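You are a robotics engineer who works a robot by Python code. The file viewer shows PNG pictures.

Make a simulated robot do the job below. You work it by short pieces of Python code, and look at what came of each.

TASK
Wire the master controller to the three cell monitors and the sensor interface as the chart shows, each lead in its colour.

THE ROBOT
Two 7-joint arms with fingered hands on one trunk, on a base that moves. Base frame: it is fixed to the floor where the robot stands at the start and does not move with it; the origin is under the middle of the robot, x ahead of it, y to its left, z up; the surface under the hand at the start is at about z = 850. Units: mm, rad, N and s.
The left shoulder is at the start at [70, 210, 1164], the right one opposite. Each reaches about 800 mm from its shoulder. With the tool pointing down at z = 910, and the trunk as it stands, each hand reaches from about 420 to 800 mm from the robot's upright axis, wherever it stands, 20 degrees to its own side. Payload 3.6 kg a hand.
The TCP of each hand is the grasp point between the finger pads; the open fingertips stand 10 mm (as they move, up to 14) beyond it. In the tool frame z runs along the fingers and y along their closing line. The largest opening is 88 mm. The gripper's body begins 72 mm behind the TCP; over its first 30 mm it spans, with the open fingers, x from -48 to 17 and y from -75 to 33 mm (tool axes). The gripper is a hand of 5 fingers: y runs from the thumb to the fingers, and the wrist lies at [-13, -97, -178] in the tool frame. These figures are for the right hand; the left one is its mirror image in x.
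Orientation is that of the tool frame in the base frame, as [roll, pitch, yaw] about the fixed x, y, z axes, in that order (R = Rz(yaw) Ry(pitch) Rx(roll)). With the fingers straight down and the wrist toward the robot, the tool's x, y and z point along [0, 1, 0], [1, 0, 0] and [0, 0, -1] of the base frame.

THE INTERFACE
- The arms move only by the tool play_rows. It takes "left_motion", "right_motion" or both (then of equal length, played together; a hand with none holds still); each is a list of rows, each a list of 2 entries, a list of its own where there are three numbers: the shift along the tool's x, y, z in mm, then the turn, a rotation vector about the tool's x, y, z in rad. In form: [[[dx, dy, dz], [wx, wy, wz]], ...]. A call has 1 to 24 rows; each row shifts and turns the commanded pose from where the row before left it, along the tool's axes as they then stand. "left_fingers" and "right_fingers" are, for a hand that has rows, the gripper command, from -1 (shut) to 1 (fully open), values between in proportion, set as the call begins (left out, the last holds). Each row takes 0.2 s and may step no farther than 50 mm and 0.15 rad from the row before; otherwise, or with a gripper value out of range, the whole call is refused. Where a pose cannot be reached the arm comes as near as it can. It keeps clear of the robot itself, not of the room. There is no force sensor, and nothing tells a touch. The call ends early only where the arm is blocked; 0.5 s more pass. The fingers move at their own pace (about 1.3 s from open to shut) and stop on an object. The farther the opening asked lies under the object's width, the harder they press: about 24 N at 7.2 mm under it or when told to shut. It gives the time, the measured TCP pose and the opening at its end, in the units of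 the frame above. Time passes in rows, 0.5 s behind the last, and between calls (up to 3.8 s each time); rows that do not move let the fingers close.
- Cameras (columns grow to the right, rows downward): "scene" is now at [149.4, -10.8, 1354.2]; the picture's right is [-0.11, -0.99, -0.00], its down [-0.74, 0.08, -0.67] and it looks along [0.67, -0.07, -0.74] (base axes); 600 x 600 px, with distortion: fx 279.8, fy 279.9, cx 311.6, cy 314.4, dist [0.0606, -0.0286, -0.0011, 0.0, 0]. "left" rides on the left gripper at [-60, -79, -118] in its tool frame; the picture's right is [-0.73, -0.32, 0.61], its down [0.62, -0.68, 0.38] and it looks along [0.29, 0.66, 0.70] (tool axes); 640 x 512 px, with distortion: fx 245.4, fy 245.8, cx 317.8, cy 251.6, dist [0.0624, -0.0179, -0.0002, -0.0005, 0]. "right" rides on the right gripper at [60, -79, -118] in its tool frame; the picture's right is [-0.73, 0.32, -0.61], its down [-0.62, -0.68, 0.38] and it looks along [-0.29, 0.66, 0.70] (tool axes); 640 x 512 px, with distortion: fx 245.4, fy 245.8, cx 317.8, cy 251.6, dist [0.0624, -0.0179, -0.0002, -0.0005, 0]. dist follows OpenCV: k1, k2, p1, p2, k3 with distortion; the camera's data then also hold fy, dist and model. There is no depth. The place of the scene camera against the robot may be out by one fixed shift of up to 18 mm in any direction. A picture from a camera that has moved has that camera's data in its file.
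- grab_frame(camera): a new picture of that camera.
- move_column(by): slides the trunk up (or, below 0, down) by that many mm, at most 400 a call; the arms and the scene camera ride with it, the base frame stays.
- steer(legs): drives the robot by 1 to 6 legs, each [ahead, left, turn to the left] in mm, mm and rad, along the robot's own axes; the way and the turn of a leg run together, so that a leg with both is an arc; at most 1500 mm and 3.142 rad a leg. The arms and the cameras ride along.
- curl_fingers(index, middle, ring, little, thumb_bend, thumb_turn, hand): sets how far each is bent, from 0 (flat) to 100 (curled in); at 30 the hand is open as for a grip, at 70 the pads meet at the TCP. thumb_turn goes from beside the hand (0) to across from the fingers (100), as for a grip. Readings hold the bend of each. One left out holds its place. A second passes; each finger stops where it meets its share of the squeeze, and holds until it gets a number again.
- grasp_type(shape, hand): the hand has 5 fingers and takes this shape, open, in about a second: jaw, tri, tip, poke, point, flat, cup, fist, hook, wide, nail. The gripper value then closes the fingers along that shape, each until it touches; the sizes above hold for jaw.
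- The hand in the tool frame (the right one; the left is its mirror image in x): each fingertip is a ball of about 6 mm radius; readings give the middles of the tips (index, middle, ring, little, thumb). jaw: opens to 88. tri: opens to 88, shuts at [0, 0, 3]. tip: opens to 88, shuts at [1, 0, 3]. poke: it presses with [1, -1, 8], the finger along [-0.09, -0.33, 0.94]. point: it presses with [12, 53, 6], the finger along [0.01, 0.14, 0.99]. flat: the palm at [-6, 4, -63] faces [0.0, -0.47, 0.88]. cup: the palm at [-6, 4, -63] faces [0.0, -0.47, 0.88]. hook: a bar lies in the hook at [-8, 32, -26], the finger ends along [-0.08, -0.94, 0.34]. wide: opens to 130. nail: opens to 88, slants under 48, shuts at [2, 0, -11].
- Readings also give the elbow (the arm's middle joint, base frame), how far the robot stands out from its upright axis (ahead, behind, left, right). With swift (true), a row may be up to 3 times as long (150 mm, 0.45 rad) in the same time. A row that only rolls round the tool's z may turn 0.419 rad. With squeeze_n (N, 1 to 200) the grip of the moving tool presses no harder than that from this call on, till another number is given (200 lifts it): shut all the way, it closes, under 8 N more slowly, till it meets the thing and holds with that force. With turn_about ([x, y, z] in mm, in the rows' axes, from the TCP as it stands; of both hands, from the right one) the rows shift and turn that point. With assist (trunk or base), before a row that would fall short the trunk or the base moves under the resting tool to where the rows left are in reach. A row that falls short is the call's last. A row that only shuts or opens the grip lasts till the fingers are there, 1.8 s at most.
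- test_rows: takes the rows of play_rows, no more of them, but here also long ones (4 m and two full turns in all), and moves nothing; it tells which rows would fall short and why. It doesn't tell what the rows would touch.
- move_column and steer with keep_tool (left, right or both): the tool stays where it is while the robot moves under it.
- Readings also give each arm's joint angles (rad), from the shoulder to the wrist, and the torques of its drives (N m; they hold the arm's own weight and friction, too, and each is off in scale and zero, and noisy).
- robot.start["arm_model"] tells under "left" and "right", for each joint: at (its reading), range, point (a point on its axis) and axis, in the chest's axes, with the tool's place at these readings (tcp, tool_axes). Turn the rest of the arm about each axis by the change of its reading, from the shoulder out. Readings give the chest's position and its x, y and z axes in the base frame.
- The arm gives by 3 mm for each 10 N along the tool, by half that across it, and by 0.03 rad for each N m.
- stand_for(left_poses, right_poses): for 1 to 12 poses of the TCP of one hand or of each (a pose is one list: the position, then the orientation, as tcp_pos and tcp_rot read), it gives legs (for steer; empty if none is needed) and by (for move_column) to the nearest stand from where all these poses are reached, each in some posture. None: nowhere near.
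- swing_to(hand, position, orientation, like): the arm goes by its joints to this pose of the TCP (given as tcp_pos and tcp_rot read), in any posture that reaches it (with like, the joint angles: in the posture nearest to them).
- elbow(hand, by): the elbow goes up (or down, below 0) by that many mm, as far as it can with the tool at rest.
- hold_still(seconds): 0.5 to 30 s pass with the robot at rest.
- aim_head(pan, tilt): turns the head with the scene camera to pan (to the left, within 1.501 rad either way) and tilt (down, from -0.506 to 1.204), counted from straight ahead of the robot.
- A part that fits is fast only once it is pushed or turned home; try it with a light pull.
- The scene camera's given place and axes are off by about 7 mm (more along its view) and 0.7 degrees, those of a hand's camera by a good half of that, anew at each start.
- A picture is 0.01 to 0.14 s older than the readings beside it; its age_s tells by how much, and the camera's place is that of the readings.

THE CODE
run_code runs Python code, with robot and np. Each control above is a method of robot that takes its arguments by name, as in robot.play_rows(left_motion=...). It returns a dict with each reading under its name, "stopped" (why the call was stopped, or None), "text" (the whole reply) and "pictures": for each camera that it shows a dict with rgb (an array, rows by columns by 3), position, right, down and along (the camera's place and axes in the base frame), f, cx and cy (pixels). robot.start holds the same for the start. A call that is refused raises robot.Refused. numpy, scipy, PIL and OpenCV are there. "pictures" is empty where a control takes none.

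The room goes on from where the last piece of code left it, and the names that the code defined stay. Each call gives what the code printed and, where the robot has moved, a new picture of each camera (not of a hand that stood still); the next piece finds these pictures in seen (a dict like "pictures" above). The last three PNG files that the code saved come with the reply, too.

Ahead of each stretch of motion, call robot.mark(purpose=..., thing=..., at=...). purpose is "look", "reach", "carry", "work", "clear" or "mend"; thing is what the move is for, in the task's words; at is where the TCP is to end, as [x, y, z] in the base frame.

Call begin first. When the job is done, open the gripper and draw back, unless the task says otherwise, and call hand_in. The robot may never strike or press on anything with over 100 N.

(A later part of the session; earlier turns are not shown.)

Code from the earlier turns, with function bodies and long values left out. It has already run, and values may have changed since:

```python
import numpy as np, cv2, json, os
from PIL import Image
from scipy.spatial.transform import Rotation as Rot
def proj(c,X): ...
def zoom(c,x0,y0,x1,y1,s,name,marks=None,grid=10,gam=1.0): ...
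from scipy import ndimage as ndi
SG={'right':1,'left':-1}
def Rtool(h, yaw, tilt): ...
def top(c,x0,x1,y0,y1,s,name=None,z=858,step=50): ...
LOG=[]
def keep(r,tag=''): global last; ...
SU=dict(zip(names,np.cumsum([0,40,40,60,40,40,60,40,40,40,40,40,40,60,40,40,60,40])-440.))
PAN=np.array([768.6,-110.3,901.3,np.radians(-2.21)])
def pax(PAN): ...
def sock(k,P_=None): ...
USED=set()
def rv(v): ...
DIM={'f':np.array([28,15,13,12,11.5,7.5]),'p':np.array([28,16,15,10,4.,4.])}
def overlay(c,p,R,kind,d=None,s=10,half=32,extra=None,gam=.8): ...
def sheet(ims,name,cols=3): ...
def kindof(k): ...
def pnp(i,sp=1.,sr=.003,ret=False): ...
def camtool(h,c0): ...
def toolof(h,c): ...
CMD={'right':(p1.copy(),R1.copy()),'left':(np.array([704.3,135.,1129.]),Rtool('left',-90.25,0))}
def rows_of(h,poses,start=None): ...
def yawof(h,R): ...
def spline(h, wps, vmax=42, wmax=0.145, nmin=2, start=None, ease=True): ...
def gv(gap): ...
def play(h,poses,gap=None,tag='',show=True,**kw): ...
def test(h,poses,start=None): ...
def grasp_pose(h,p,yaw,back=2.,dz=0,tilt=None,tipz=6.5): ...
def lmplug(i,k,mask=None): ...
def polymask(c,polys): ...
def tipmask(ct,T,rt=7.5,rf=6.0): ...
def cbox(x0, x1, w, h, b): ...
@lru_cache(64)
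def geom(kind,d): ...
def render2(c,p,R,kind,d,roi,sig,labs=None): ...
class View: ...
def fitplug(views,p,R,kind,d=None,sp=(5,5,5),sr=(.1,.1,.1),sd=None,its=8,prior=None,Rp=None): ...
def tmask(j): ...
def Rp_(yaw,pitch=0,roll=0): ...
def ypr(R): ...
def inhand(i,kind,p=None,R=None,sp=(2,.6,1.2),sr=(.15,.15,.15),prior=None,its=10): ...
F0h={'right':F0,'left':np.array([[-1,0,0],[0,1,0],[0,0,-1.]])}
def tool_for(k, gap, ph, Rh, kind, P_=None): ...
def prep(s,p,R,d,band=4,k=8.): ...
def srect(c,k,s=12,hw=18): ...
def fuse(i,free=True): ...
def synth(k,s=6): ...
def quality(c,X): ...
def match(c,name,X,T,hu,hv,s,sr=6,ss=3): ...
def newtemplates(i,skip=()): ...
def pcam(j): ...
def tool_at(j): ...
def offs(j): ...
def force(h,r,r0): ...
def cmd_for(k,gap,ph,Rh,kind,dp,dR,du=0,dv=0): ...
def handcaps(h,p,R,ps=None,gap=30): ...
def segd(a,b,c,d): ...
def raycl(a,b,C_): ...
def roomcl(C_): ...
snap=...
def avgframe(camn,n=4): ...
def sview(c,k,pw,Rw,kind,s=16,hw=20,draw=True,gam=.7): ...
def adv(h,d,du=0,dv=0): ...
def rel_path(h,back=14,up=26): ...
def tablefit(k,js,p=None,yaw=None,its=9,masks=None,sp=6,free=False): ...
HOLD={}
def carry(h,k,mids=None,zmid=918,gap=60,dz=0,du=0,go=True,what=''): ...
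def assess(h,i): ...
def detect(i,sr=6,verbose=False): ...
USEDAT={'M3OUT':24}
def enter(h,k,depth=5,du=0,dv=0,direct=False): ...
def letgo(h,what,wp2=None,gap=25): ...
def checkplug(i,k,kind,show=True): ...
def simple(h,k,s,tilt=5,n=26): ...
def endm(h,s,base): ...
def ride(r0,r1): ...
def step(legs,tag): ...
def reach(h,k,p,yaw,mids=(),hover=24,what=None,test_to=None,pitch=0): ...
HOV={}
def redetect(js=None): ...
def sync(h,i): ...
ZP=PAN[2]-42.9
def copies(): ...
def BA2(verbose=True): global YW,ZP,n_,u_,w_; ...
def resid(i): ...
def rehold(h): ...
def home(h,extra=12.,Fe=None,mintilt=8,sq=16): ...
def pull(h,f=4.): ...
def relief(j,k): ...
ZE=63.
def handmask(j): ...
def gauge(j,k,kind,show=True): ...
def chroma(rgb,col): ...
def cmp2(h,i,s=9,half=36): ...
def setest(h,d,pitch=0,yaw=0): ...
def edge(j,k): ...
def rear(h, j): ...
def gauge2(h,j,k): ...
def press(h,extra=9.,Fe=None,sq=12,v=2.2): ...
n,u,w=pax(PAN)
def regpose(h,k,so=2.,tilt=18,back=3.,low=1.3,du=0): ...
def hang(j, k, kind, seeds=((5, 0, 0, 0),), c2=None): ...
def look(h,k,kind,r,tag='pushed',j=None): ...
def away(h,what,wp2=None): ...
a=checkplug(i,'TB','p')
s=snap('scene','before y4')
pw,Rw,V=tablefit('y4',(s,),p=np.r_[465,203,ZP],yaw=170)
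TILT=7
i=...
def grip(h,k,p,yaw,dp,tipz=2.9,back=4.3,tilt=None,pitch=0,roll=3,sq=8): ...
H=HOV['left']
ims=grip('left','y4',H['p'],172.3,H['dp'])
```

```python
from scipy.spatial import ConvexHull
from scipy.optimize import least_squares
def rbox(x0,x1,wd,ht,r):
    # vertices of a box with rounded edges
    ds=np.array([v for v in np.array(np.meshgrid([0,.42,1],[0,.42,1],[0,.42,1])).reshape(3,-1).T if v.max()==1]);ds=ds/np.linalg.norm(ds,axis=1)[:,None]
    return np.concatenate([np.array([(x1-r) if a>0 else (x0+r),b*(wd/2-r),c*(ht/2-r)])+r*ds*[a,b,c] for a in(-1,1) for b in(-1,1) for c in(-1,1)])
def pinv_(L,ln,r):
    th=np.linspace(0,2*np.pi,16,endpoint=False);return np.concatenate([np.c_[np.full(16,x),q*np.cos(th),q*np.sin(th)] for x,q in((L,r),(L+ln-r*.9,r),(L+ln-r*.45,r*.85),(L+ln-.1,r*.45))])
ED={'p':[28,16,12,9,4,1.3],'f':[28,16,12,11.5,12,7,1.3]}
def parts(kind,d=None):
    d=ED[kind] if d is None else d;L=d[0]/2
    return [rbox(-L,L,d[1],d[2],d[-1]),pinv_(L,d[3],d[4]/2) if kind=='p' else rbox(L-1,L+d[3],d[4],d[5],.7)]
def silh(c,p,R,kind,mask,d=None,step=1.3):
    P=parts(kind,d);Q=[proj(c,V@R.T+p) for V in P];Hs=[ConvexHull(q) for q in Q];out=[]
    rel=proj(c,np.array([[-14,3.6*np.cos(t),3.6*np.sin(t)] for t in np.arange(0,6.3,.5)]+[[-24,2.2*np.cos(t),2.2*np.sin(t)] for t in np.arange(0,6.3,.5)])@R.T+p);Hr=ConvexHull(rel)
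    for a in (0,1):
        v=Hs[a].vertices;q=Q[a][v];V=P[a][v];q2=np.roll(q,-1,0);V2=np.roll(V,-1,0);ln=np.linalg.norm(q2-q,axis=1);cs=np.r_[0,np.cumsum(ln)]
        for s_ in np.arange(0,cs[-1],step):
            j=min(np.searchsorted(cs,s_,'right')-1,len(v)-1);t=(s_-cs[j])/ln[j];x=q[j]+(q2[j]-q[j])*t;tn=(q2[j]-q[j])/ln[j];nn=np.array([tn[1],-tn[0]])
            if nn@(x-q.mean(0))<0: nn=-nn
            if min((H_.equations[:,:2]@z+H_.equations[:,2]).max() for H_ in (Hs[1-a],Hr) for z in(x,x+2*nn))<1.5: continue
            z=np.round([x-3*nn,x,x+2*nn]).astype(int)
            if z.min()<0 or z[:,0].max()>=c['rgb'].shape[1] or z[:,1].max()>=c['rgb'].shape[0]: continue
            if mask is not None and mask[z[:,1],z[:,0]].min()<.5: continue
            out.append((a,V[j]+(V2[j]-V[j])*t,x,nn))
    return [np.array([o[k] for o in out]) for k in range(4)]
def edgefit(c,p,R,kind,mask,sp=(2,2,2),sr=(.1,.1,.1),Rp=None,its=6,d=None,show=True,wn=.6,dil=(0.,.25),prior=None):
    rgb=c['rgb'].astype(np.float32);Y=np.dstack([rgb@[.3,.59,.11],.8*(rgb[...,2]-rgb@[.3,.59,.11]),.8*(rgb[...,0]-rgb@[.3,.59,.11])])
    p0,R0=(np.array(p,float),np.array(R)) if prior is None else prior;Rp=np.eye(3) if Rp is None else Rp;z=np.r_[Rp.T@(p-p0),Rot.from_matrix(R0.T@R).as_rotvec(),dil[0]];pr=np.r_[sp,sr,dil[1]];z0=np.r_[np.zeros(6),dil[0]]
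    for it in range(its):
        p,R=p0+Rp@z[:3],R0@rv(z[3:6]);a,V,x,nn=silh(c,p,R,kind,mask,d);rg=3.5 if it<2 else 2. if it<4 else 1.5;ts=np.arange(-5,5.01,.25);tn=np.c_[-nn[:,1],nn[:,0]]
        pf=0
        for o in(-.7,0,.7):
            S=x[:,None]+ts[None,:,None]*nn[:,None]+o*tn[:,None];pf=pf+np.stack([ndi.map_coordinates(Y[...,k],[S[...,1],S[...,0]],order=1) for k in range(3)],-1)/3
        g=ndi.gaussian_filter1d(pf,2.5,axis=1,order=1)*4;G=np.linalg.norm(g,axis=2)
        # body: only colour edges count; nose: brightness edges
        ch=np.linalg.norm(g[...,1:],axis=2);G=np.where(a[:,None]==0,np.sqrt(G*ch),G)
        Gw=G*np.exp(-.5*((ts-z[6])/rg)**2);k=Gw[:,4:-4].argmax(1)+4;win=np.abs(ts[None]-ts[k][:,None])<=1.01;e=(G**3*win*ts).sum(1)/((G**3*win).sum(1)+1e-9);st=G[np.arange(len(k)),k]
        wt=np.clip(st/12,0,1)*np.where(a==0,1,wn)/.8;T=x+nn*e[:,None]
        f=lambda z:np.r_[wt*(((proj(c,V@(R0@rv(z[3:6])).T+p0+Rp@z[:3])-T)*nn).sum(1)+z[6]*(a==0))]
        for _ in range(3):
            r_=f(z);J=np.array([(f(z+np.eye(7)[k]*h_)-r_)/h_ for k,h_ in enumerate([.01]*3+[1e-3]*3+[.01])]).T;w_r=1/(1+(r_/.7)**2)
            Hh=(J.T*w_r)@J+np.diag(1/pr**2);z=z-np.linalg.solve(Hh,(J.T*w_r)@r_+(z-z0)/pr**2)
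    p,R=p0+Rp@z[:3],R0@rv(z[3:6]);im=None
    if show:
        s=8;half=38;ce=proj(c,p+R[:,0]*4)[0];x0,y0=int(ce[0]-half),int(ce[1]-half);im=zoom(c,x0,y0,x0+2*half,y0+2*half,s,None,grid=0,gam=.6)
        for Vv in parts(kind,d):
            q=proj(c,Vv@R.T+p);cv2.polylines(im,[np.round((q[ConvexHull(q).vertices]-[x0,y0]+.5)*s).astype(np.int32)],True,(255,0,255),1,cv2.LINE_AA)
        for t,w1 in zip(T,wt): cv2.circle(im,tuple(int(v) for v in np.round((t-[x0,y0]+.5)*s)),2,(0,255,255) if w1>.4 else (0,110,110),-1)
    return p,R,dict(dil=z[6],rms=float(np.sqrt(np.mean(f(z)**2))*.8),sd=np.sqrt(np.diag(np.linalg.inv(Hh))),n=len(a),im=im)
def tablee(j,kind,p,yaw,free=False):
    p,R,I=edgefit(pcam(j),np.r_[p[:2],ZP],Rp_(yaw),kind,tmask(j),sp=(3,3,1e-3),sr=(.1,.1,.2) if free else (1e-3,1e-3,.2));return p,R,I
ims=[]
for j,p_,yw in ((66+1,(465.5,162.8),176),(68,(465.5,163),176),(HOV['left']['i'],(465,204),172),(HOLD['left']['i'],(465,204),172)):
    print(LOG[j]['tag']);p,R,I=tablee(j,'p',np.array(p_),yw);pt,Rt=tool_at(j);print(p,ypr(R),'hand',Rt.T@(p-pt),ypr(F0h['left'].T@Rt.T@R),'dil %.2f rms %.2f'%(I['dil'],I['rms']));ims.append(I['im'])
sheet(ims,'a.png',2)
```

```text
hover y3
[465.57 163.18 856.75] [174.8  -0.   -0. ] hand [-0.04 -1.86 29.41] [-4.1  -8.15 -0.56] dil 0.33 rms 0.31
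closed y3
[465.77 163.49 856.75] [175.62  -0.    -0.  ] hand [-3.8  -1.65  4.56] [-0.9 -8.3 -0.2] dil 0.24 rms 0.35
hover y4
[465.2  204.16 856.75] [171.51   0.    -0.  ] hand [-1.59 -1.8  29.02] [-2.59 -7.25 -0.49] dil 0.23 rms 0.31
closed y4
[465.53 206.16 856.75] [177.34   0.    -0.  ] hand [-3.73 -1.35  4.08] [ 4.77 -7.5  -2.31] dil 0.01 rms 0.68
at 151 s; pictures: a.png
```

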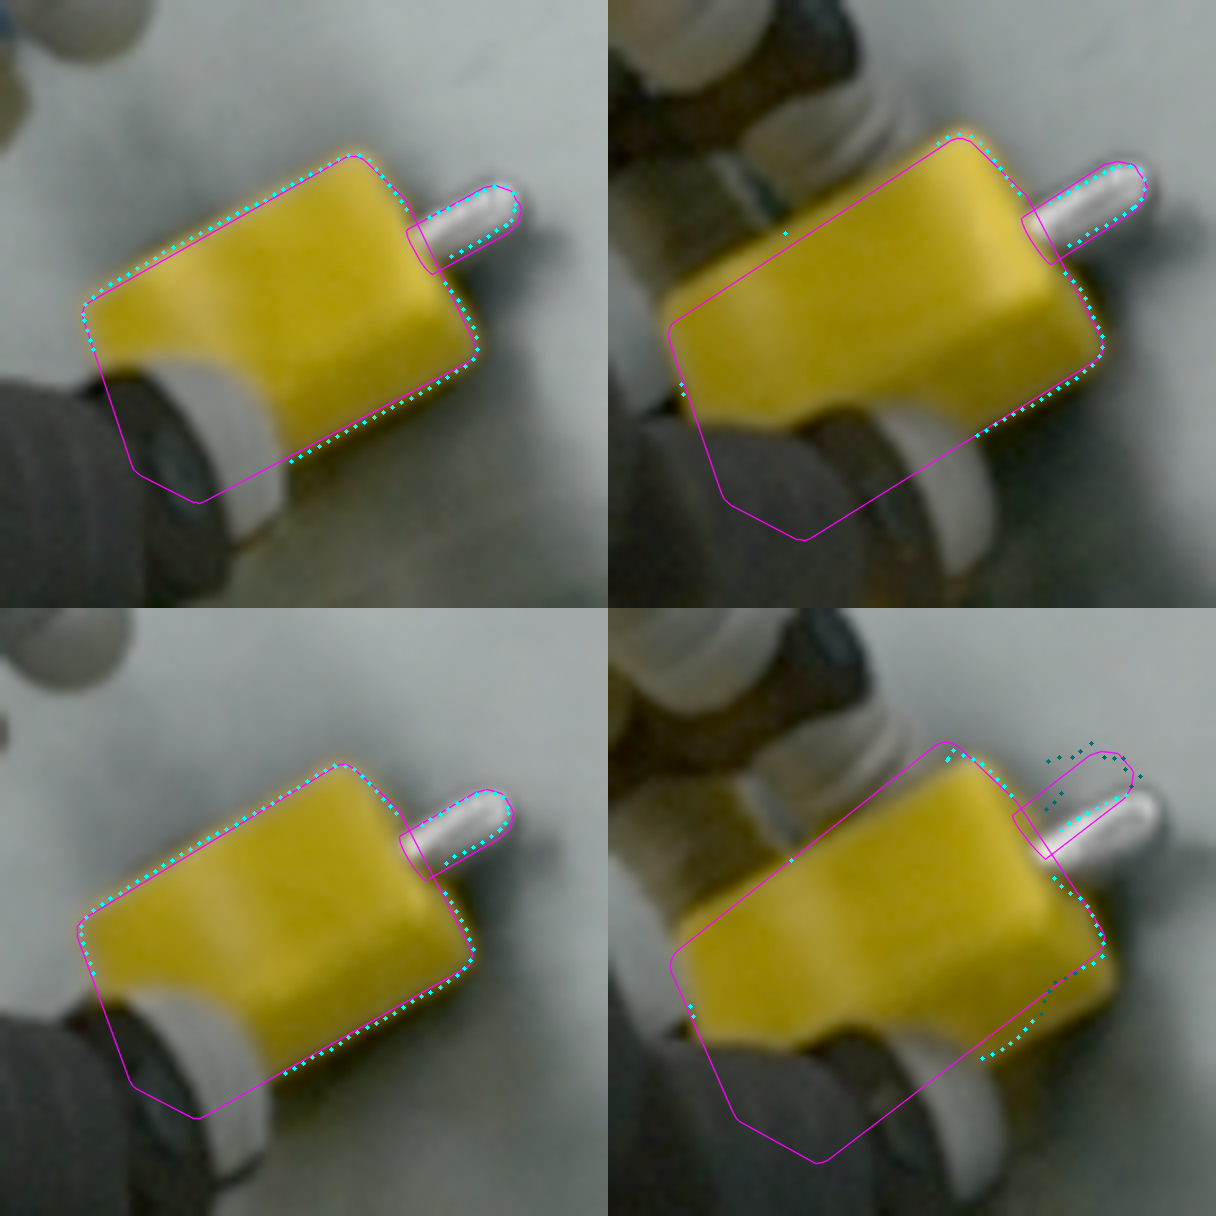

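```python
def thmask(j,rt=6.5):
    e=LOG[j];ct=camtool(e['cam'],e['c']);T=np.array(e['r'][e['cam']+'_fingertips'],float)
    m=np.ones(ct['rgb'].shape[:2],np.uint8);h=np.sign(ct['position'][0])
    def ball(t,r_):
        d=t-ct['position'];d/=np.linalg.norm(d);e1=np.cross(d,[1,0,0]);e1/=np.linalg.norm(e1);e2=np.cross(d,e1);th=np.linspace(0,6.283,24)[:,None]
        return proj(ct,t+r_*(e1*np.cos(th)+e2*np.sin(th)))
    cv2.fillConvexPoly(m,cv2.convexHull(np.round(np.vstack([ball(T[4],rt),ball(T[4]+[-3*h,-12,-24],rt+3.5)])*4).astype(np.int32)),0,8,2)
    return m
def tablee(j,kind,p,yaw,free=False):
    best=None
    for dy in (-3,0,3):
        p_,R,I=edgefit(pcam(j),np.r_[p[:2],ZP],Rp_(yaw+dy),kind,thmask(j),sp=(3,3,1e-3),sr=(.1,.1,.2) if free else (1e-3,1e-3,.2),dil=(.25,.15),its=7)
        if best is None or I['rms']<best[2]['rms']: best=(p_,R,I)
    return best
ims=[]
for j,p_,yw in ((68,(465.5,163),174),(HOLD['left']['i'],(465,205),170)):
  for fr in (False,True):
    print(LOG[j]['tag']);p,R,I=tablee(j,'p',np.array(p_),yw,fr);pt,Rt=tool_at(j);print(p,ypr(R),'hand',Rt.T@(p-pt),ypr(F0h['left'].T@Rt.T@R),'tip',Rt.T@(p+R[:,0]*23-pt),'dil %.2f rms %.2f'%(I['dil'],I['rms']));ims.append(I['im'])
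sheet(ims,'a.png',2)
```

```text
closed y3
[465.78 162.66 856.75] [172.08  -0.    -0.  ] hand [-3.75 -0.81  4.56] [-4.48 -8.27 -0.72] tip [-26.44  -2.59   7.87] dil 0.45 rms 0.37
closed y3
[465.72 162.66 856.75] [174.81  -4.32  -4.1 ] hand [-3.81 -0.81  4.57] [ -1.75 -12.62  -4.42] tip [-26.24  -1.49   9.59] dil 0.43 rms 0.32
closed y4
[465.45 206.9  856.75] [167.1   0.   -0. ] hand [-3.91 -2.07  4.06] [-5.53 -6.97 -3.61] tip [-26.63  -4.27   6.86] dil 0.37 rms 0.34
closed y4
[465.45 206.9  856.75] [166.79   0.53  -1.4 ] hand [-3.91 -2.07  4.06] [-5.82 -6.43 -5.04] tip [-26.64  -4.38   6.64] dil 0.38 rms 0.36
at 151 s; pictures: a.png
```

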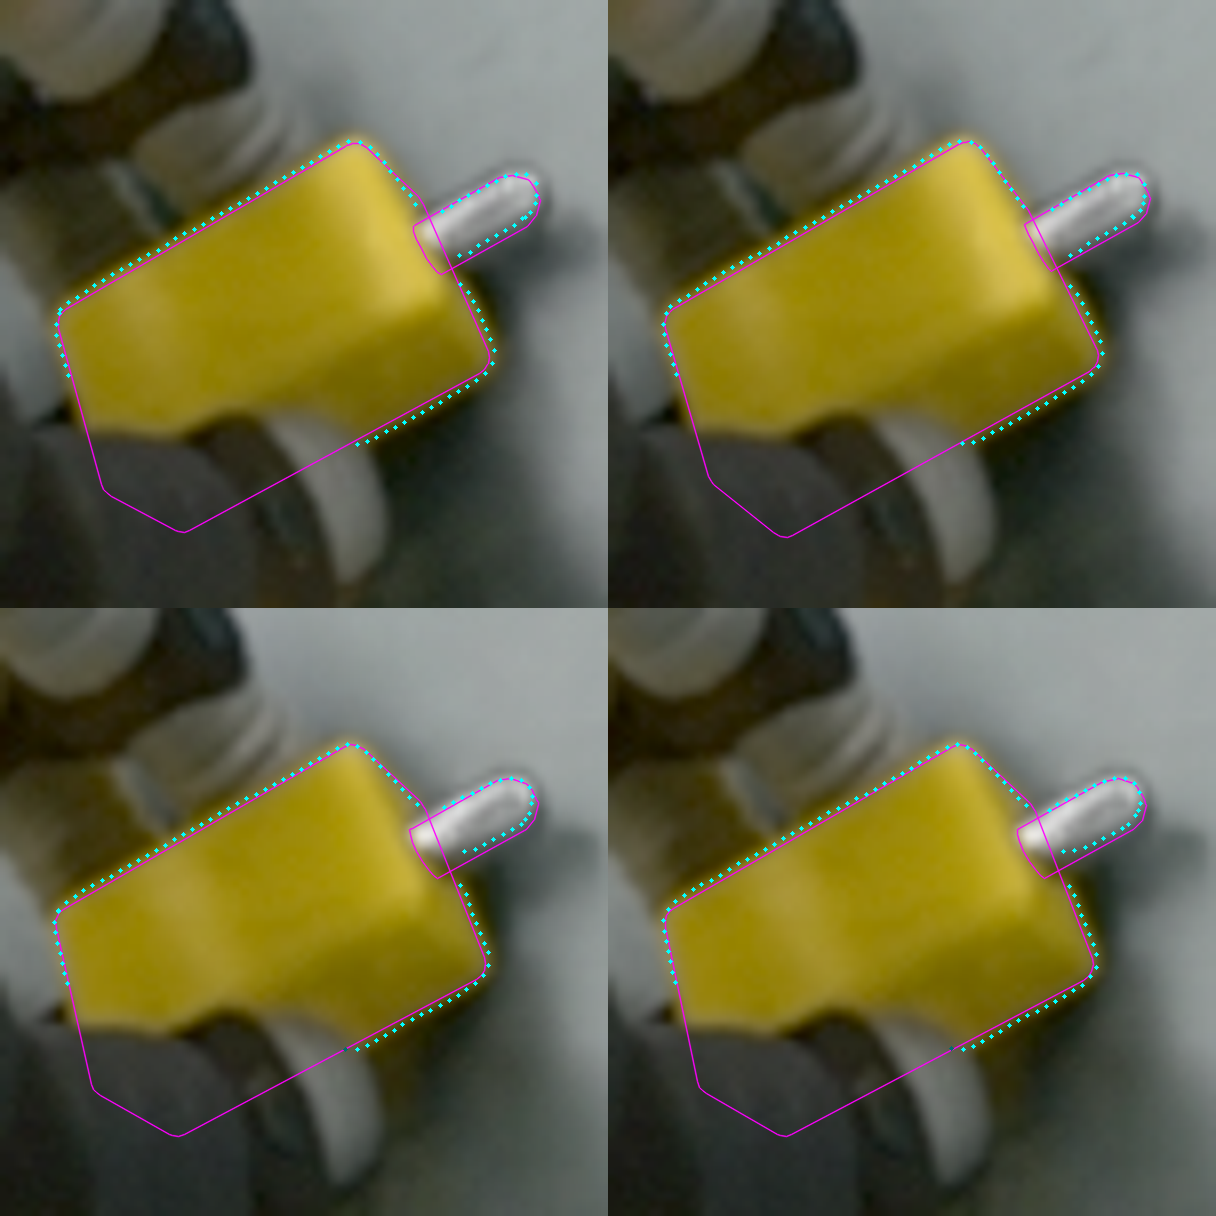

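```python
def hold2(h,k,i,p,yaw):
    pw,Rw,I=tablee(i,kindof(k),np.array(p),yaw);pt,Rt=tool_at(i);ph,Rh=Rt.T@(pw-pt),Rt.T@Rw;T=np.array(LOG[i]['r'][h+'_fingertips'])
    print('closed: tool-cmd',pt-CMD[h][0],'in hand',ph,ypr(F0h[h].T@Rh),'rms %.2f dil %.2f'%(I['rms'],I['dil']),'tips in plug',np.round((T[[0,1,4]]-ph)@Rh,1).tolist())
    HOLD[h]=dict(k=k,i=i,table=(ph,Rh),free=(ph,Rh),dil=I['dil']);return I['im']
def grip(h,k,p,yaw,dp,tipz=2.9,back=4.3,tilt=None,pitch=0,roll=3,sq=8):
    yw=yawof(h,Rtool(h,yaw,0));R=Rtool(h,yw,(TILT if tilt is None else tilt)+pitch)@rv([-np.radians(roll),0,0]);f=Rp_(yw,pitch)[:,0]
    g=(np.array(p)-back*f-tipz*R[:,2]-dp,R);ra=last
    r=play(h,spline(h,[g],vmax=14,nmin=3),tag='down '+k,show=False);print('  F',force(h,r,ra))
    r=play(h,[CMD[h]],gap=0,squeeze_n=sq,tag='close '+k);print('  F',force(h,r,ra))
    i=snap(h,'closed '+k,free=False);a=hold2(h,k,i,p,yaw);sheet([a],'a.png');return i
def assess(h,i,big=1.):
    H=HOLD[h];kind=kindof(H['k']);d=DIM[kind];Lt=d[0]/2+d[3];ct=camtool(h,LOG[i]['c']);best=None
    for dy,dp_ in ((0,0),(3,0),(-3,0)):
        p,R,I=edgefit(ct,H['table'][0],H['table'][1]@Rp_(dy,dp_),kind,thmask(i),sp=np.array((.8,.45,.7))*big,sr=np.array((.025,.035,.025))*big,dil=(.3,.15),its=7,prior=H['table'])
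        if best is None or I['rms']<best[2]['rms']: best=(p,R,I)
    p,R,I=best;tip=lambda p,R:p+R[:,0]*Lt;dp,dR=offs(i);T=np.array(LOG[i]['r'][h+'_fingertips'])
    print('in hand',p,ypr(F0h[h].T@R),'tip change',tip(p,R)-tip(*H['table']),'rms %.2f dil %.2f'%(I['rms'],I['dil']),'tips',np.round((T[[0,1,4]]-p)@R,1).tolist(),'\n arm offset',dp,Rot.from_matrix(dR).as_rotvec()*57.3,pnp(i,.5,.0012)[1:])
    H.update(est=(p,R),dp=dp,dR=dR,iso=i);sheet([I['im']],'a.png');return I['im']
a=hold2('left','y4',HOLD['left']['i'],(465,206),168)
i=carry('left','M2T',mids=[(478,160,915,.2),(540,105,935,.48),(630,112,928,.8)],what='yellow lead to MONITOR 2 TEMP')
if i is not None: a=assess('left',i)
```

```text
closed: tool-cmd [1.72 0.09 2.18] in hand [-3.91 -2.07  4.06] [-5.53 -6.97 -3.61] rms 0.34 dil 0.37 tips in plug [[2.7, 12.1, 1.8], [-12.8, 11.7, 0.0], [-3.6, -12.4, 0.4]]
rows 24
t 156.6 stop None | read-cmd [ 1.75 -1.7   0.92] [ 0.05  0.46 -0.18] gap 10.5 
  q [1.419, 0.632, -2.164, 1.396, 1.037, -1.412, 2.7] tau [13.07, 1.08, 2.98, -0.42, -0.25, -0.46, 0.11] 
  tips [[-6.8, 8.8, 3.2], [7.0, 9.1, 2.7], [-0.4, -14.4, 2.2]] chest [162.6, -180.3, 1318.1]
in hand [-3.81 -2.35  4.46] [-4.91 -6.57 -3.4 ] tip change [ 0.05 -0.03  0.24] rms 0.34 dil 0.29 tips [[1.9, 11.3, 2.2], [-11.9, 10.4, 1.0], [-2.6, -12.4, 1.2]] 
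 arm offset [ 0.73 -0.89  1.24] [ 0.03  0.44 -0.25] (np.float64(0.17), 16)
at 157 s; pictures: scene, left, a.png
```

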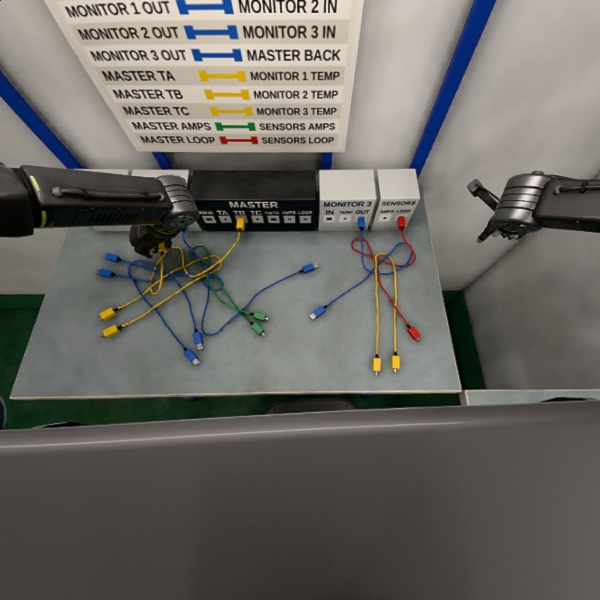

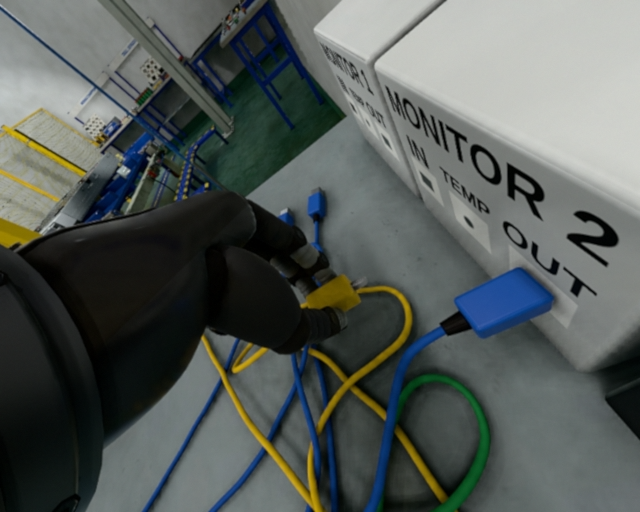

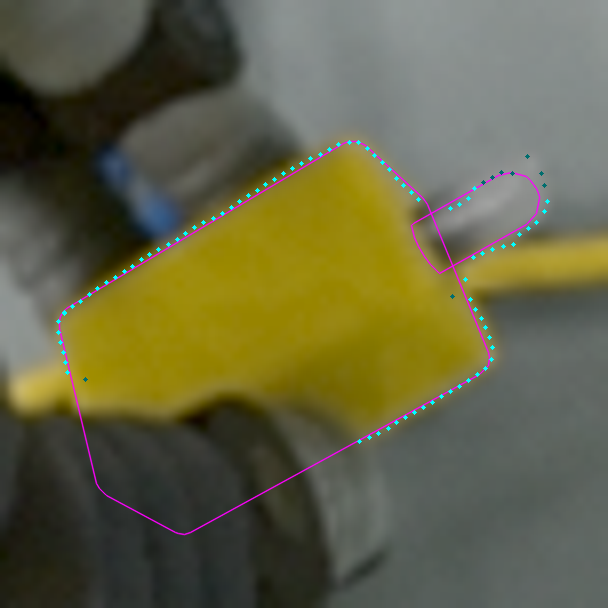

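```python
def insock(h,j,k,show=True):
    # pose of the held plug from its visible rear, with the hand placed by the box edge
    H=HOLD[h];kind=kindof(H['k']);c2,d=edge(j,k);pt,Rt=toolof(h,c2);ct=camtool(h,LOG[j]['c']);m=thmask(j)
    q=proj(c2,[PAN[:3]+u*(SU[k]+a)+w*ZE+n*b for a,b in((45*SG[h],-1.),(-60*SG[h],-1.),(-60*SG[h],25),(45*SG[h],25))]);cv2.fillPoly(m,[np.round(q).astype(np.int32)],0)
    ph,Rh=H['est'];best=None
    for sl in (0,1.5,3):
        try: p,R,I=edgefit(ct,ph-Rh[:,0]*sl,Rh,kind,m,sp=(3,.6,.6),sr=(.025,.035,.035),dil=(.3,.1),its=6,prior=(ph,Rh),Rp=Rh)
        except Exception: continue
        if I['n']>6 and (best is None or I['rms']<best[2]['rms']): best=(p,R,I)
    if best is None: print('hidden; tcp-panel %.1f, would stand out %.1f without slip'%((sock(k)-pt)@n,(sock(k)-pt-Rt@(ph+Rh[:,0]*14))@n));return None
    p,R,I=best;x=pt+Rt@p-sock(k);so=-x@n-14
    print('tcp-panel %.1f edge %.1f | stands out %.1f (sd %.1f) moved in pinch'%((sock(k)-pt)@n,d,so,I['sd'][0]),np.round(Rh.T@(p-ph),1),'turn',np.round(ypr(Rh.T@R),1),'| u,w %.1f %.1f'%(x@u,x@w),'rms %.2f n %d'%(I['rms'],I['n']))
    if show: sheet([I['im']],'a.png')
    return so
F=enter('left','M2T',depth=5)
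j=snap('left','entered M2T',free=False);so=insock('left',j,'M2T')
```

```text
mouth read-cmd [ 1.74 -0.21  0.8 ] q [1.361, 0.497, -2.1, 1.073, 1.087, -1.358, 2.515]
t 159.5 stop None | read-cmd [ 0.25 -1.3   0.6 ] [0.2  0.51 0.05] gap 9.9 
  q [1.347, 0.466, -2.087, 1.002, 1.096, -1.349, 2.477] tau [16.13, 0.33, 3.42, -1.42, -0.67, 0.32, 0.15] 
  tips [[-6.8, 8.8, 3.2], [7.5, 11.0, 2.5], [0.5, -14.3, 2.9]] chest [161.4, -181.3, 1318.6]
F [ 3.18 -1.09 -0.47]
tcp-panel 24.3 edge -1.3 | stands out 6.6 (sd 0.4) moved in pinch [-0.8 -0.1 -0.1] turn [0.4 0.3 0. ] | u,w -0.3 -0.2 rms 0.08 n 11
at 159 s; pictures: scene, left, a.png
```

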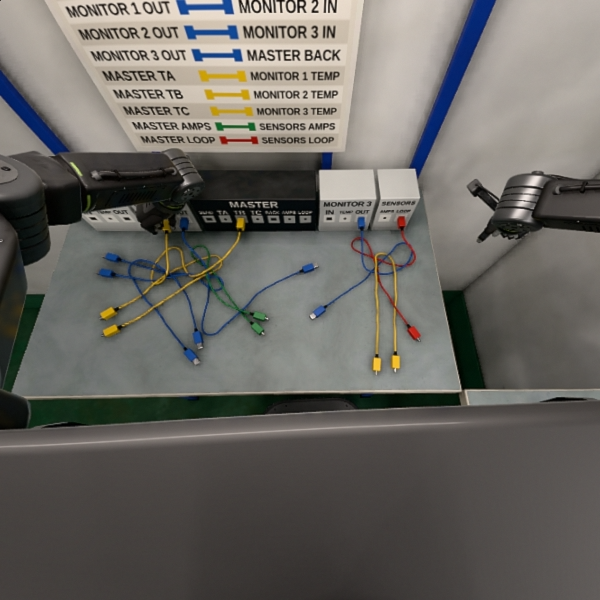

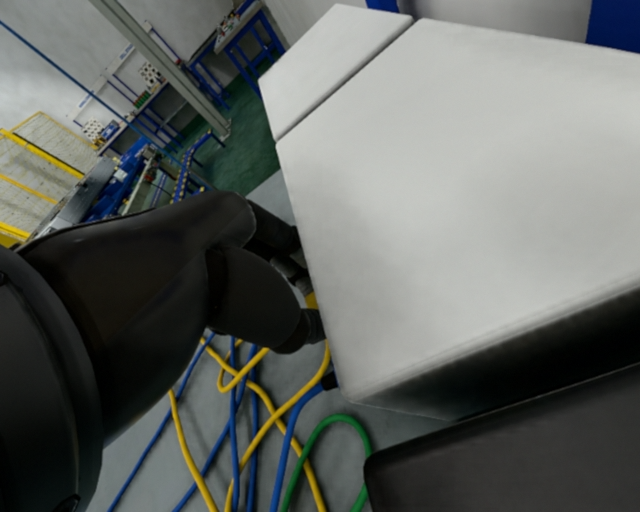

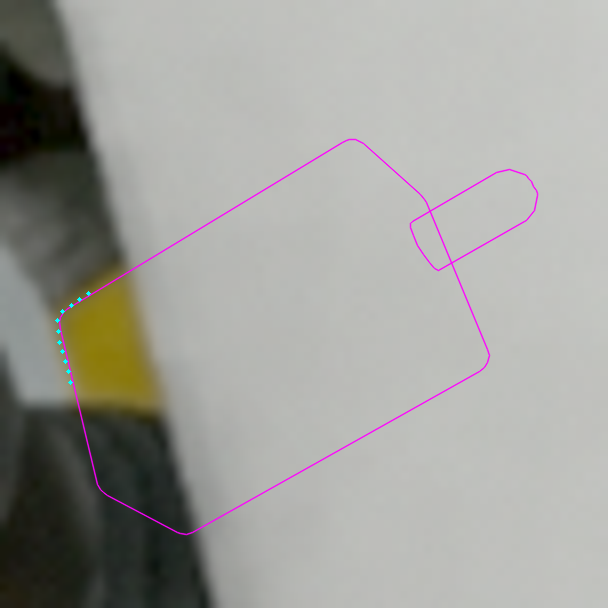

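```python
def push(h,d,sq=18,v=2.6,du=0,dv=0,wait=1):
    H=HOLD[h];k=H['sock'];r=play(h,[CMD[h]]*wait+spline(h,[adv(h,d,du,dv)],vmax=v,nmin=2),gap=0,squeeze_n=sq,tag='push '+k);F=force(h,r,H['r0']);H['Fh']=F;print('F',F)
    j=snap(h,'pushed '+k,free=False);insock(h,j,k);return F,j
F,j=push('left',9.5)
```

```text
t 161.0 stop None | read-cmd [-1.65 -1.6   1.2 ] [ 0.26  0.28 -0.06] gap 8.8 
  q [1.333, 0.436, -2.075, 0.934, 1.103, -1.337, 2.442] tau [18.85, -0.13, 3.92, -1.01, -1.28, 1.17, 0.36] 
  tips [[-4.6, 8.8, 2.4], [9.5, 9.7, 2.7], [1.9, -12.9, 2.2]] chest [160.3, -181.6, 1317.7]
F [ 8.43 -1.85 -0.17]
hidden; tcp-panel 16.2, would stand out -2.3 without slip
at 161 s; pictures: scene, left
```

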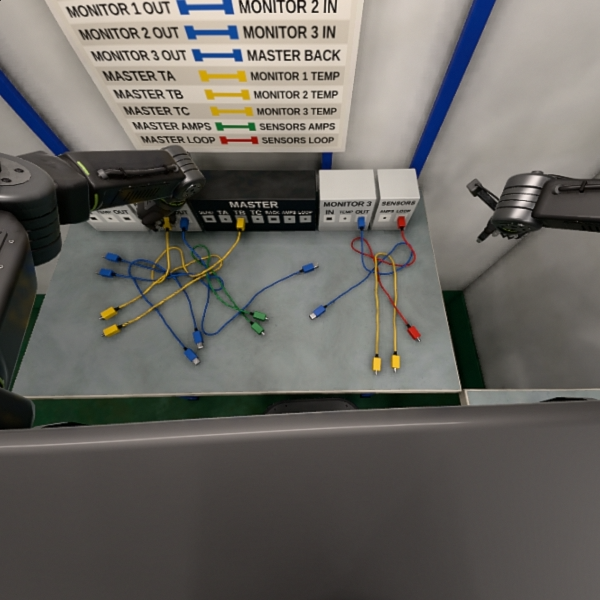

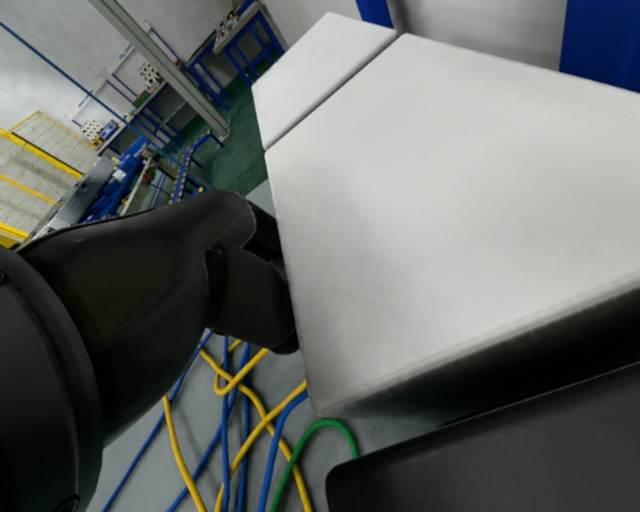

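```python
F,j=push('left',5,wait=0)
s=snap('scene','M2T pressed');print('relief',relief(s,'M2T'),relief(s,'TB'),relief(s,'M2OUT'),relief(s,'M3OUT'),relief(s,'SLOOP'))
def pull(h,f=4.):
    H=HOLD[h];d=(H['Fh'][0]+f)/2.1
    r=play(h,spline(h,[adv(h,-d)],vmax=4.5,nmin=3),tag='pull '+H['sock']);F=force(h,r,H['r0']);print('pull F',F);return F
F=pull('left',4)
j=snap('left','pulled M2T',free=False);insock('left',j,'M2T')
s=snap('scene','M2T pulled');print('relief',relief(s,'M2T'),relief(s,'TB'),relief(s,'M2OUT'),relief(s,'M3OUT'),relief(s,'SLOOP'))
```

```text
t 161.7 stop None | read-cmd [-3.64 -0.6   0.3 ] [0.37 0.4  0.24] gap 8.8 
  q [1.326, 0.421, -2.07, 0.895, 1.108, -1.332, 2.421] tau [20.58, -1.71, 4.71, -2.29, -1.83, 2.28, 0.46] 
  tips [[-4.6, 8.8, 2.4], [9.5, 9.7, 2.7], [4.1, -12.3, 1.5]] chest [156.8, -181.4, 1318.1]
F [14.97 -2.01 -2.  ]
tcp-panel 14.0 edge -1.1 | stands out -4.4 (sd 2.8) moved in pinch [-0.  0.  0.] turn [ 0.  0. -0.] | u,w -0.5 -0.6 rms 0.03 n 10
relief 31.4 33.5 31.61 31.44 33.06
t 162.8 stop None | read-cmd [ 3.38 -1.47  0.7 ] [ 0.22 -0.   -0.12] gap 8.8 
  q [1.337, 0.449, -2.072, 0.956, 1.093, -1.339, 2.454] tau [15.03, 1.07, 2.32, -0.23, -0.11, -0.09, 0.13] 
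  tips [[-4.6, 8.8, 2.4], [9.5, 9.7, 2.7], [2.2, -13.6, 2.1]] chest [161.2, -180.2, 1317.0]
pull F [-0.29 -1.38 -0.98]
hidden; tcp-panel 16.0, would stand out -2.5 without slip
relief 30.9 33.9 31.95 31.72 32.97
at 163 s; pictures: scene, a.png
```

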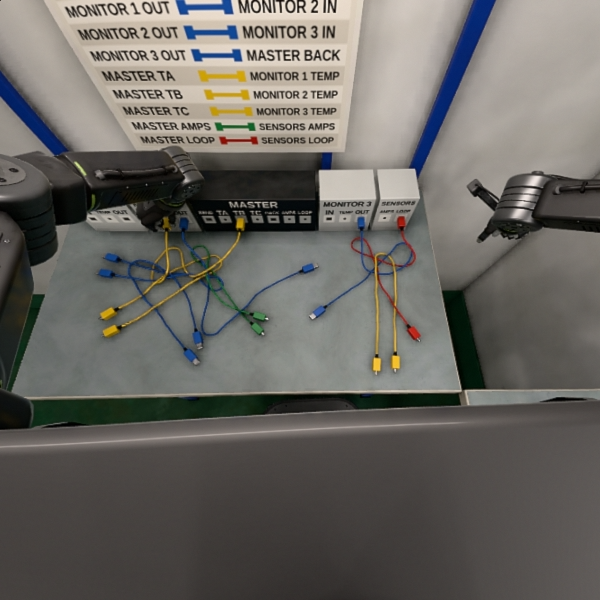

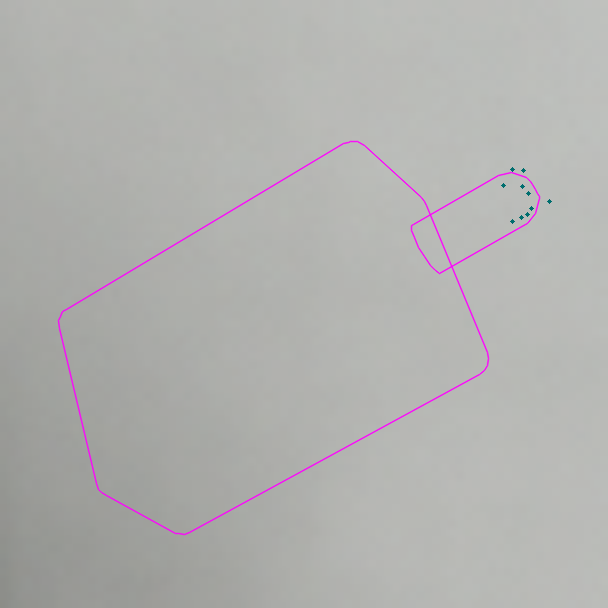

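```python
r=play('left',spline('left',[adv('left',-2.5)],vmax=2,nmin=2),tag='pull M2T');F=force('left',r,HOLD['left']['r0']);print('pull',F)
s=snap('scene','M2T pulled');print('relief',relief(s,'M2T'))
if F[0]<-2:
    i=letgo('left','yellow lead at MONITOR 2 TEMP',gap=22)
    a=checkplug(i,'M2T','p');b=checkplug(i,'M2OUT','f');sheet([a,b],'a.png')
    s=snap('scene','before b7');top(pcam(s),400,800,-150,400,2.4,'t.png');print('relief',[(k,relief(s,k)) for k in ('TB','M3OUT','SLOOP')])
```

```text
t 163.6 stop None | read-cmd [ 4.38 -2.67  0.8 ] [ 0.22 -0.   -0.12] gap 8.9 
  q [1.358, 0.449, -2.115, 0.977, 1.119, -1.328, 2.473] tau [13.82, 2.68, 1.45, -0.65, 0.23, -0.96, 0.06] 
  tips [[-5.8, 9.1, 3.0], [9.5, 9.7, 2.7], [0.5, -12.5, 2.9]] chest [163.6, -181.6, 1316.5]
pull [-4.55  0.39 -0.14]
relief 29.6
M2T stands out 0.32 mm side [-0.32 -0.64 -0.61] ypr [2.74 1.15 3.64] err 6.2 sd 0.08
M2OUT stands out 0.28 mm side [-0.28 -0.43 -0.24] ypr [ 1.34 -0.22  3.13] err 5.0 sd 0.09
relief [('TB', 33.39), ('M3OUT', 31.56), ('SLOOP', 32.69)]
at 166 s; pictures: scene, left, a.png, t.png
```

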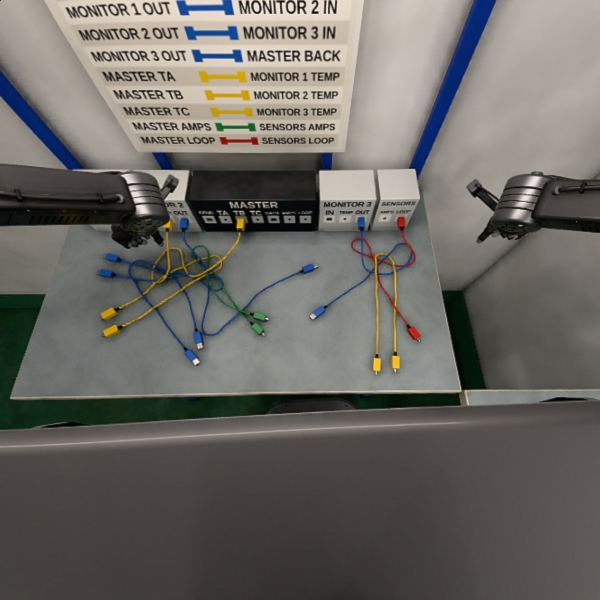

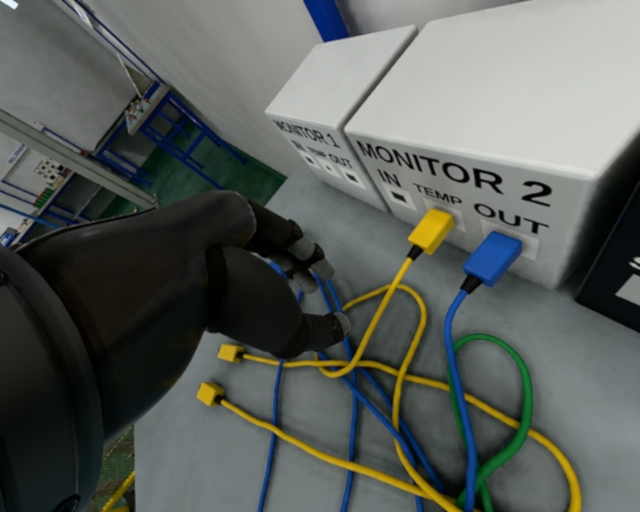

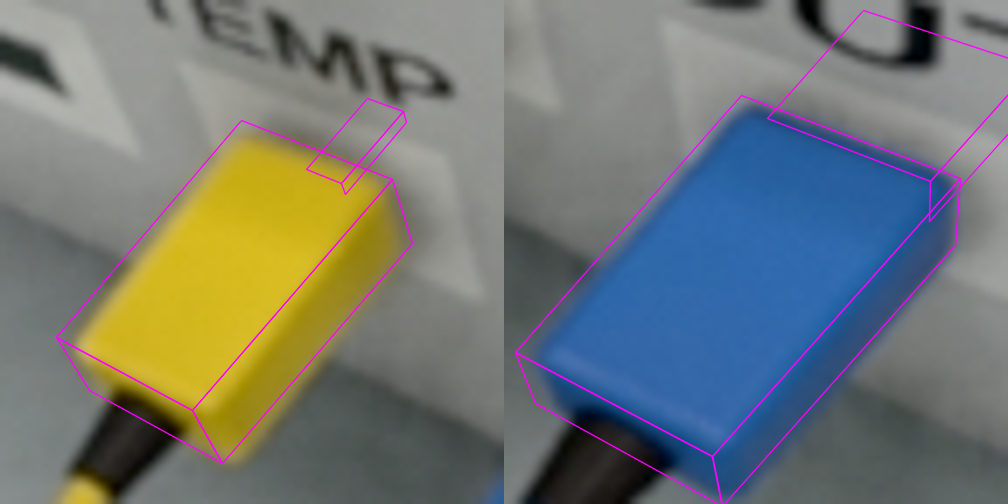

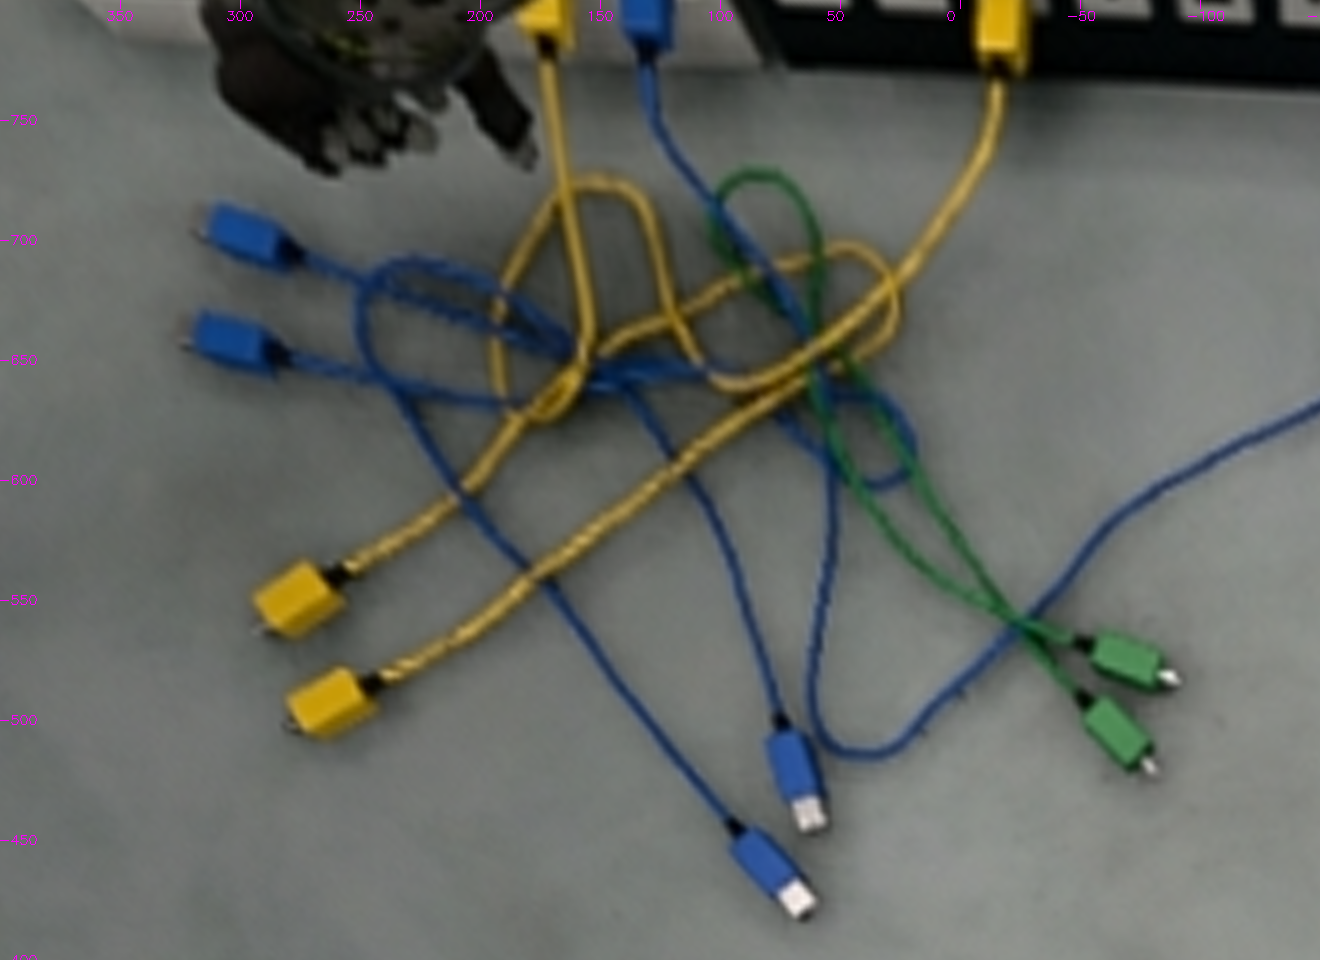

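```python
def reach(h,k,p,yaw,mids=(),hover=24,what=None,test_to=None,pitch=0,gap=25,go=True):
    yw=yawof(h,Rtool(h,yaw,0));hv=grasp_pose(h,np.r_[p[:2],ZP],yw,back=3.5,tipz=3.2,dz=hover,tilt=TILT+pitch);y0=yawof(h,CMD[h][1])
    wp=[(np.array(m[:3],float),Rtool(h,y0+(yw-y0)*m[3],TILT)) for m in mids]+[hv]
    ps=spline(h,wp,vmax=45,wmax=.148);print('rows',len(ps),'yaw',round(yw))
    chk=(ps[1::2]+[ps[-1]])+[(hv[0]-[0,0,hover],hv[1]@rv([-.052,0,0]))]
    if test_to:
        so=tool_for(test_to,60,np.array([3.8*SG[h],-1.5,4.]),F0h[h]@Rp_(4.5*SG[h],-7,3*SG[h]),kindof(k));a=hv[0];y1=yawof(h,so[1])
        chk+=[(np.r_[(a+(so[0]-a)*t)[:2],918],Rtool(h,yw+(y1-yw)*t,TILT)) for t in(.05,.33,.7)]+[so,(so[0]+pax(PAN)[0]*80,so[1])]
    rr=robot.test_rows(**{h+'_motion':rows_of(h,chk)})
    if 'every row is in reach' not in rr['text']: print(len(chk),rr['text']);return None
    if not go: print('in reach');return None
    if what: robot.mark(purpose='reach',thing=what,at=[round(float(v)) for v in np.r_[p[:2],861]])
    play(h,ps,gap=gap,tag='hover '+k);i=snap(h,'hover '+k);hovfit(h,k,i,p,yaw);return i
def hovfit(h,k,i,p,yaw):
    pw,Rw,V=tablefit(k,(i,),p=p,yaw=yaw,masks=[tmask(i)]);print('first',pw,ypr(Rw))
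    pw,Rw,I=tablee(i,kindof(k),pw,ypr(Rw)[0]);print('plug',pw,ypr(Rw),'rms %.2f dil %.2f'%(I['rms'],I['dil']),'arm offset',offs(i)[0],pnp(i,.5,.0012)[1:])
    HOV[h]=dict(k=k,i=i,p=pw,yaw=ypr(Rw)[0],dp=offs(i)[0]);sheet([I['im']],'a.png')
def foot(h,i,p,yaw,gap=25,back=4.3,side=0,name='t.png',half=55):
    # where the open tips will land, on a top view from picture i
    s=7;a=top(pcam(i),p[0]-half,p[0]+half,p[1]-half,p[1]+half,s,None,z=855,step=10).copy();R=Rtool(h,yaw,0);g=gap/2+6.3
    for t in ([7.5*SG[h],g],[-7.5*SG[h],g],[0,-g]):
        x=np.array(p)-back*Rp_(yaw)[:,0]+R@[t[0],t[1]+side,0];cv2.circle(a,(int((p[1]+half-x[1])*s),int((p[0]+half-x[0])*s)),6*s,(255,0,255),1)
    Image.fromarray(a).save(name)
pw,Rw,V=tablefit('b7',(s,),p=np.r_[468,67,ZP],yaw=-163);print(pw,ypr(Rw))
i=reach('left','b7',pw,ypr(Rw)[0],mids=[(540,108,942,.62)],what='blue lead (MONITOR 2 IN end)',test_to='M2IN',gap=22)
if i: H=HOV['left'];foot('left',i,H['p'],H['yaw'],22)
```

```text
[478.96  68.4  856.75] [-161.56   -0.      0.  ]
rows 18 yaw -162
t 170.3 stop None | read-cmd [ 2.65 -1.03  1.38] [-0.06  0.45  0.17] gap 20.8 
  q [1.194, 1.285, -2.051, 1.93, 1.967, -0.415, -1.086] tau [6.07, 3.21, 3.27, 1.89, 0.38, 0.01, 0.06] 
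  tips [[-6.2, 17.2, 2.1], [8.2, 17.4, 2.9], [0.3, -17.8, 3.0]] chest [160.8, -180.9, 1317.0]
first [479.49  69.19 856.75] [-162.47   -0.      0.  ]
plug [480.16  69.26 856.75] [-163.23   -0.     -0.  ] rms 0.35 dil 0.33 arm offset [ 1.53 -0.48  1.72] (np.float64(0.06), 19)
at 170 s; pictures: scene, left, a.png, t.png
```

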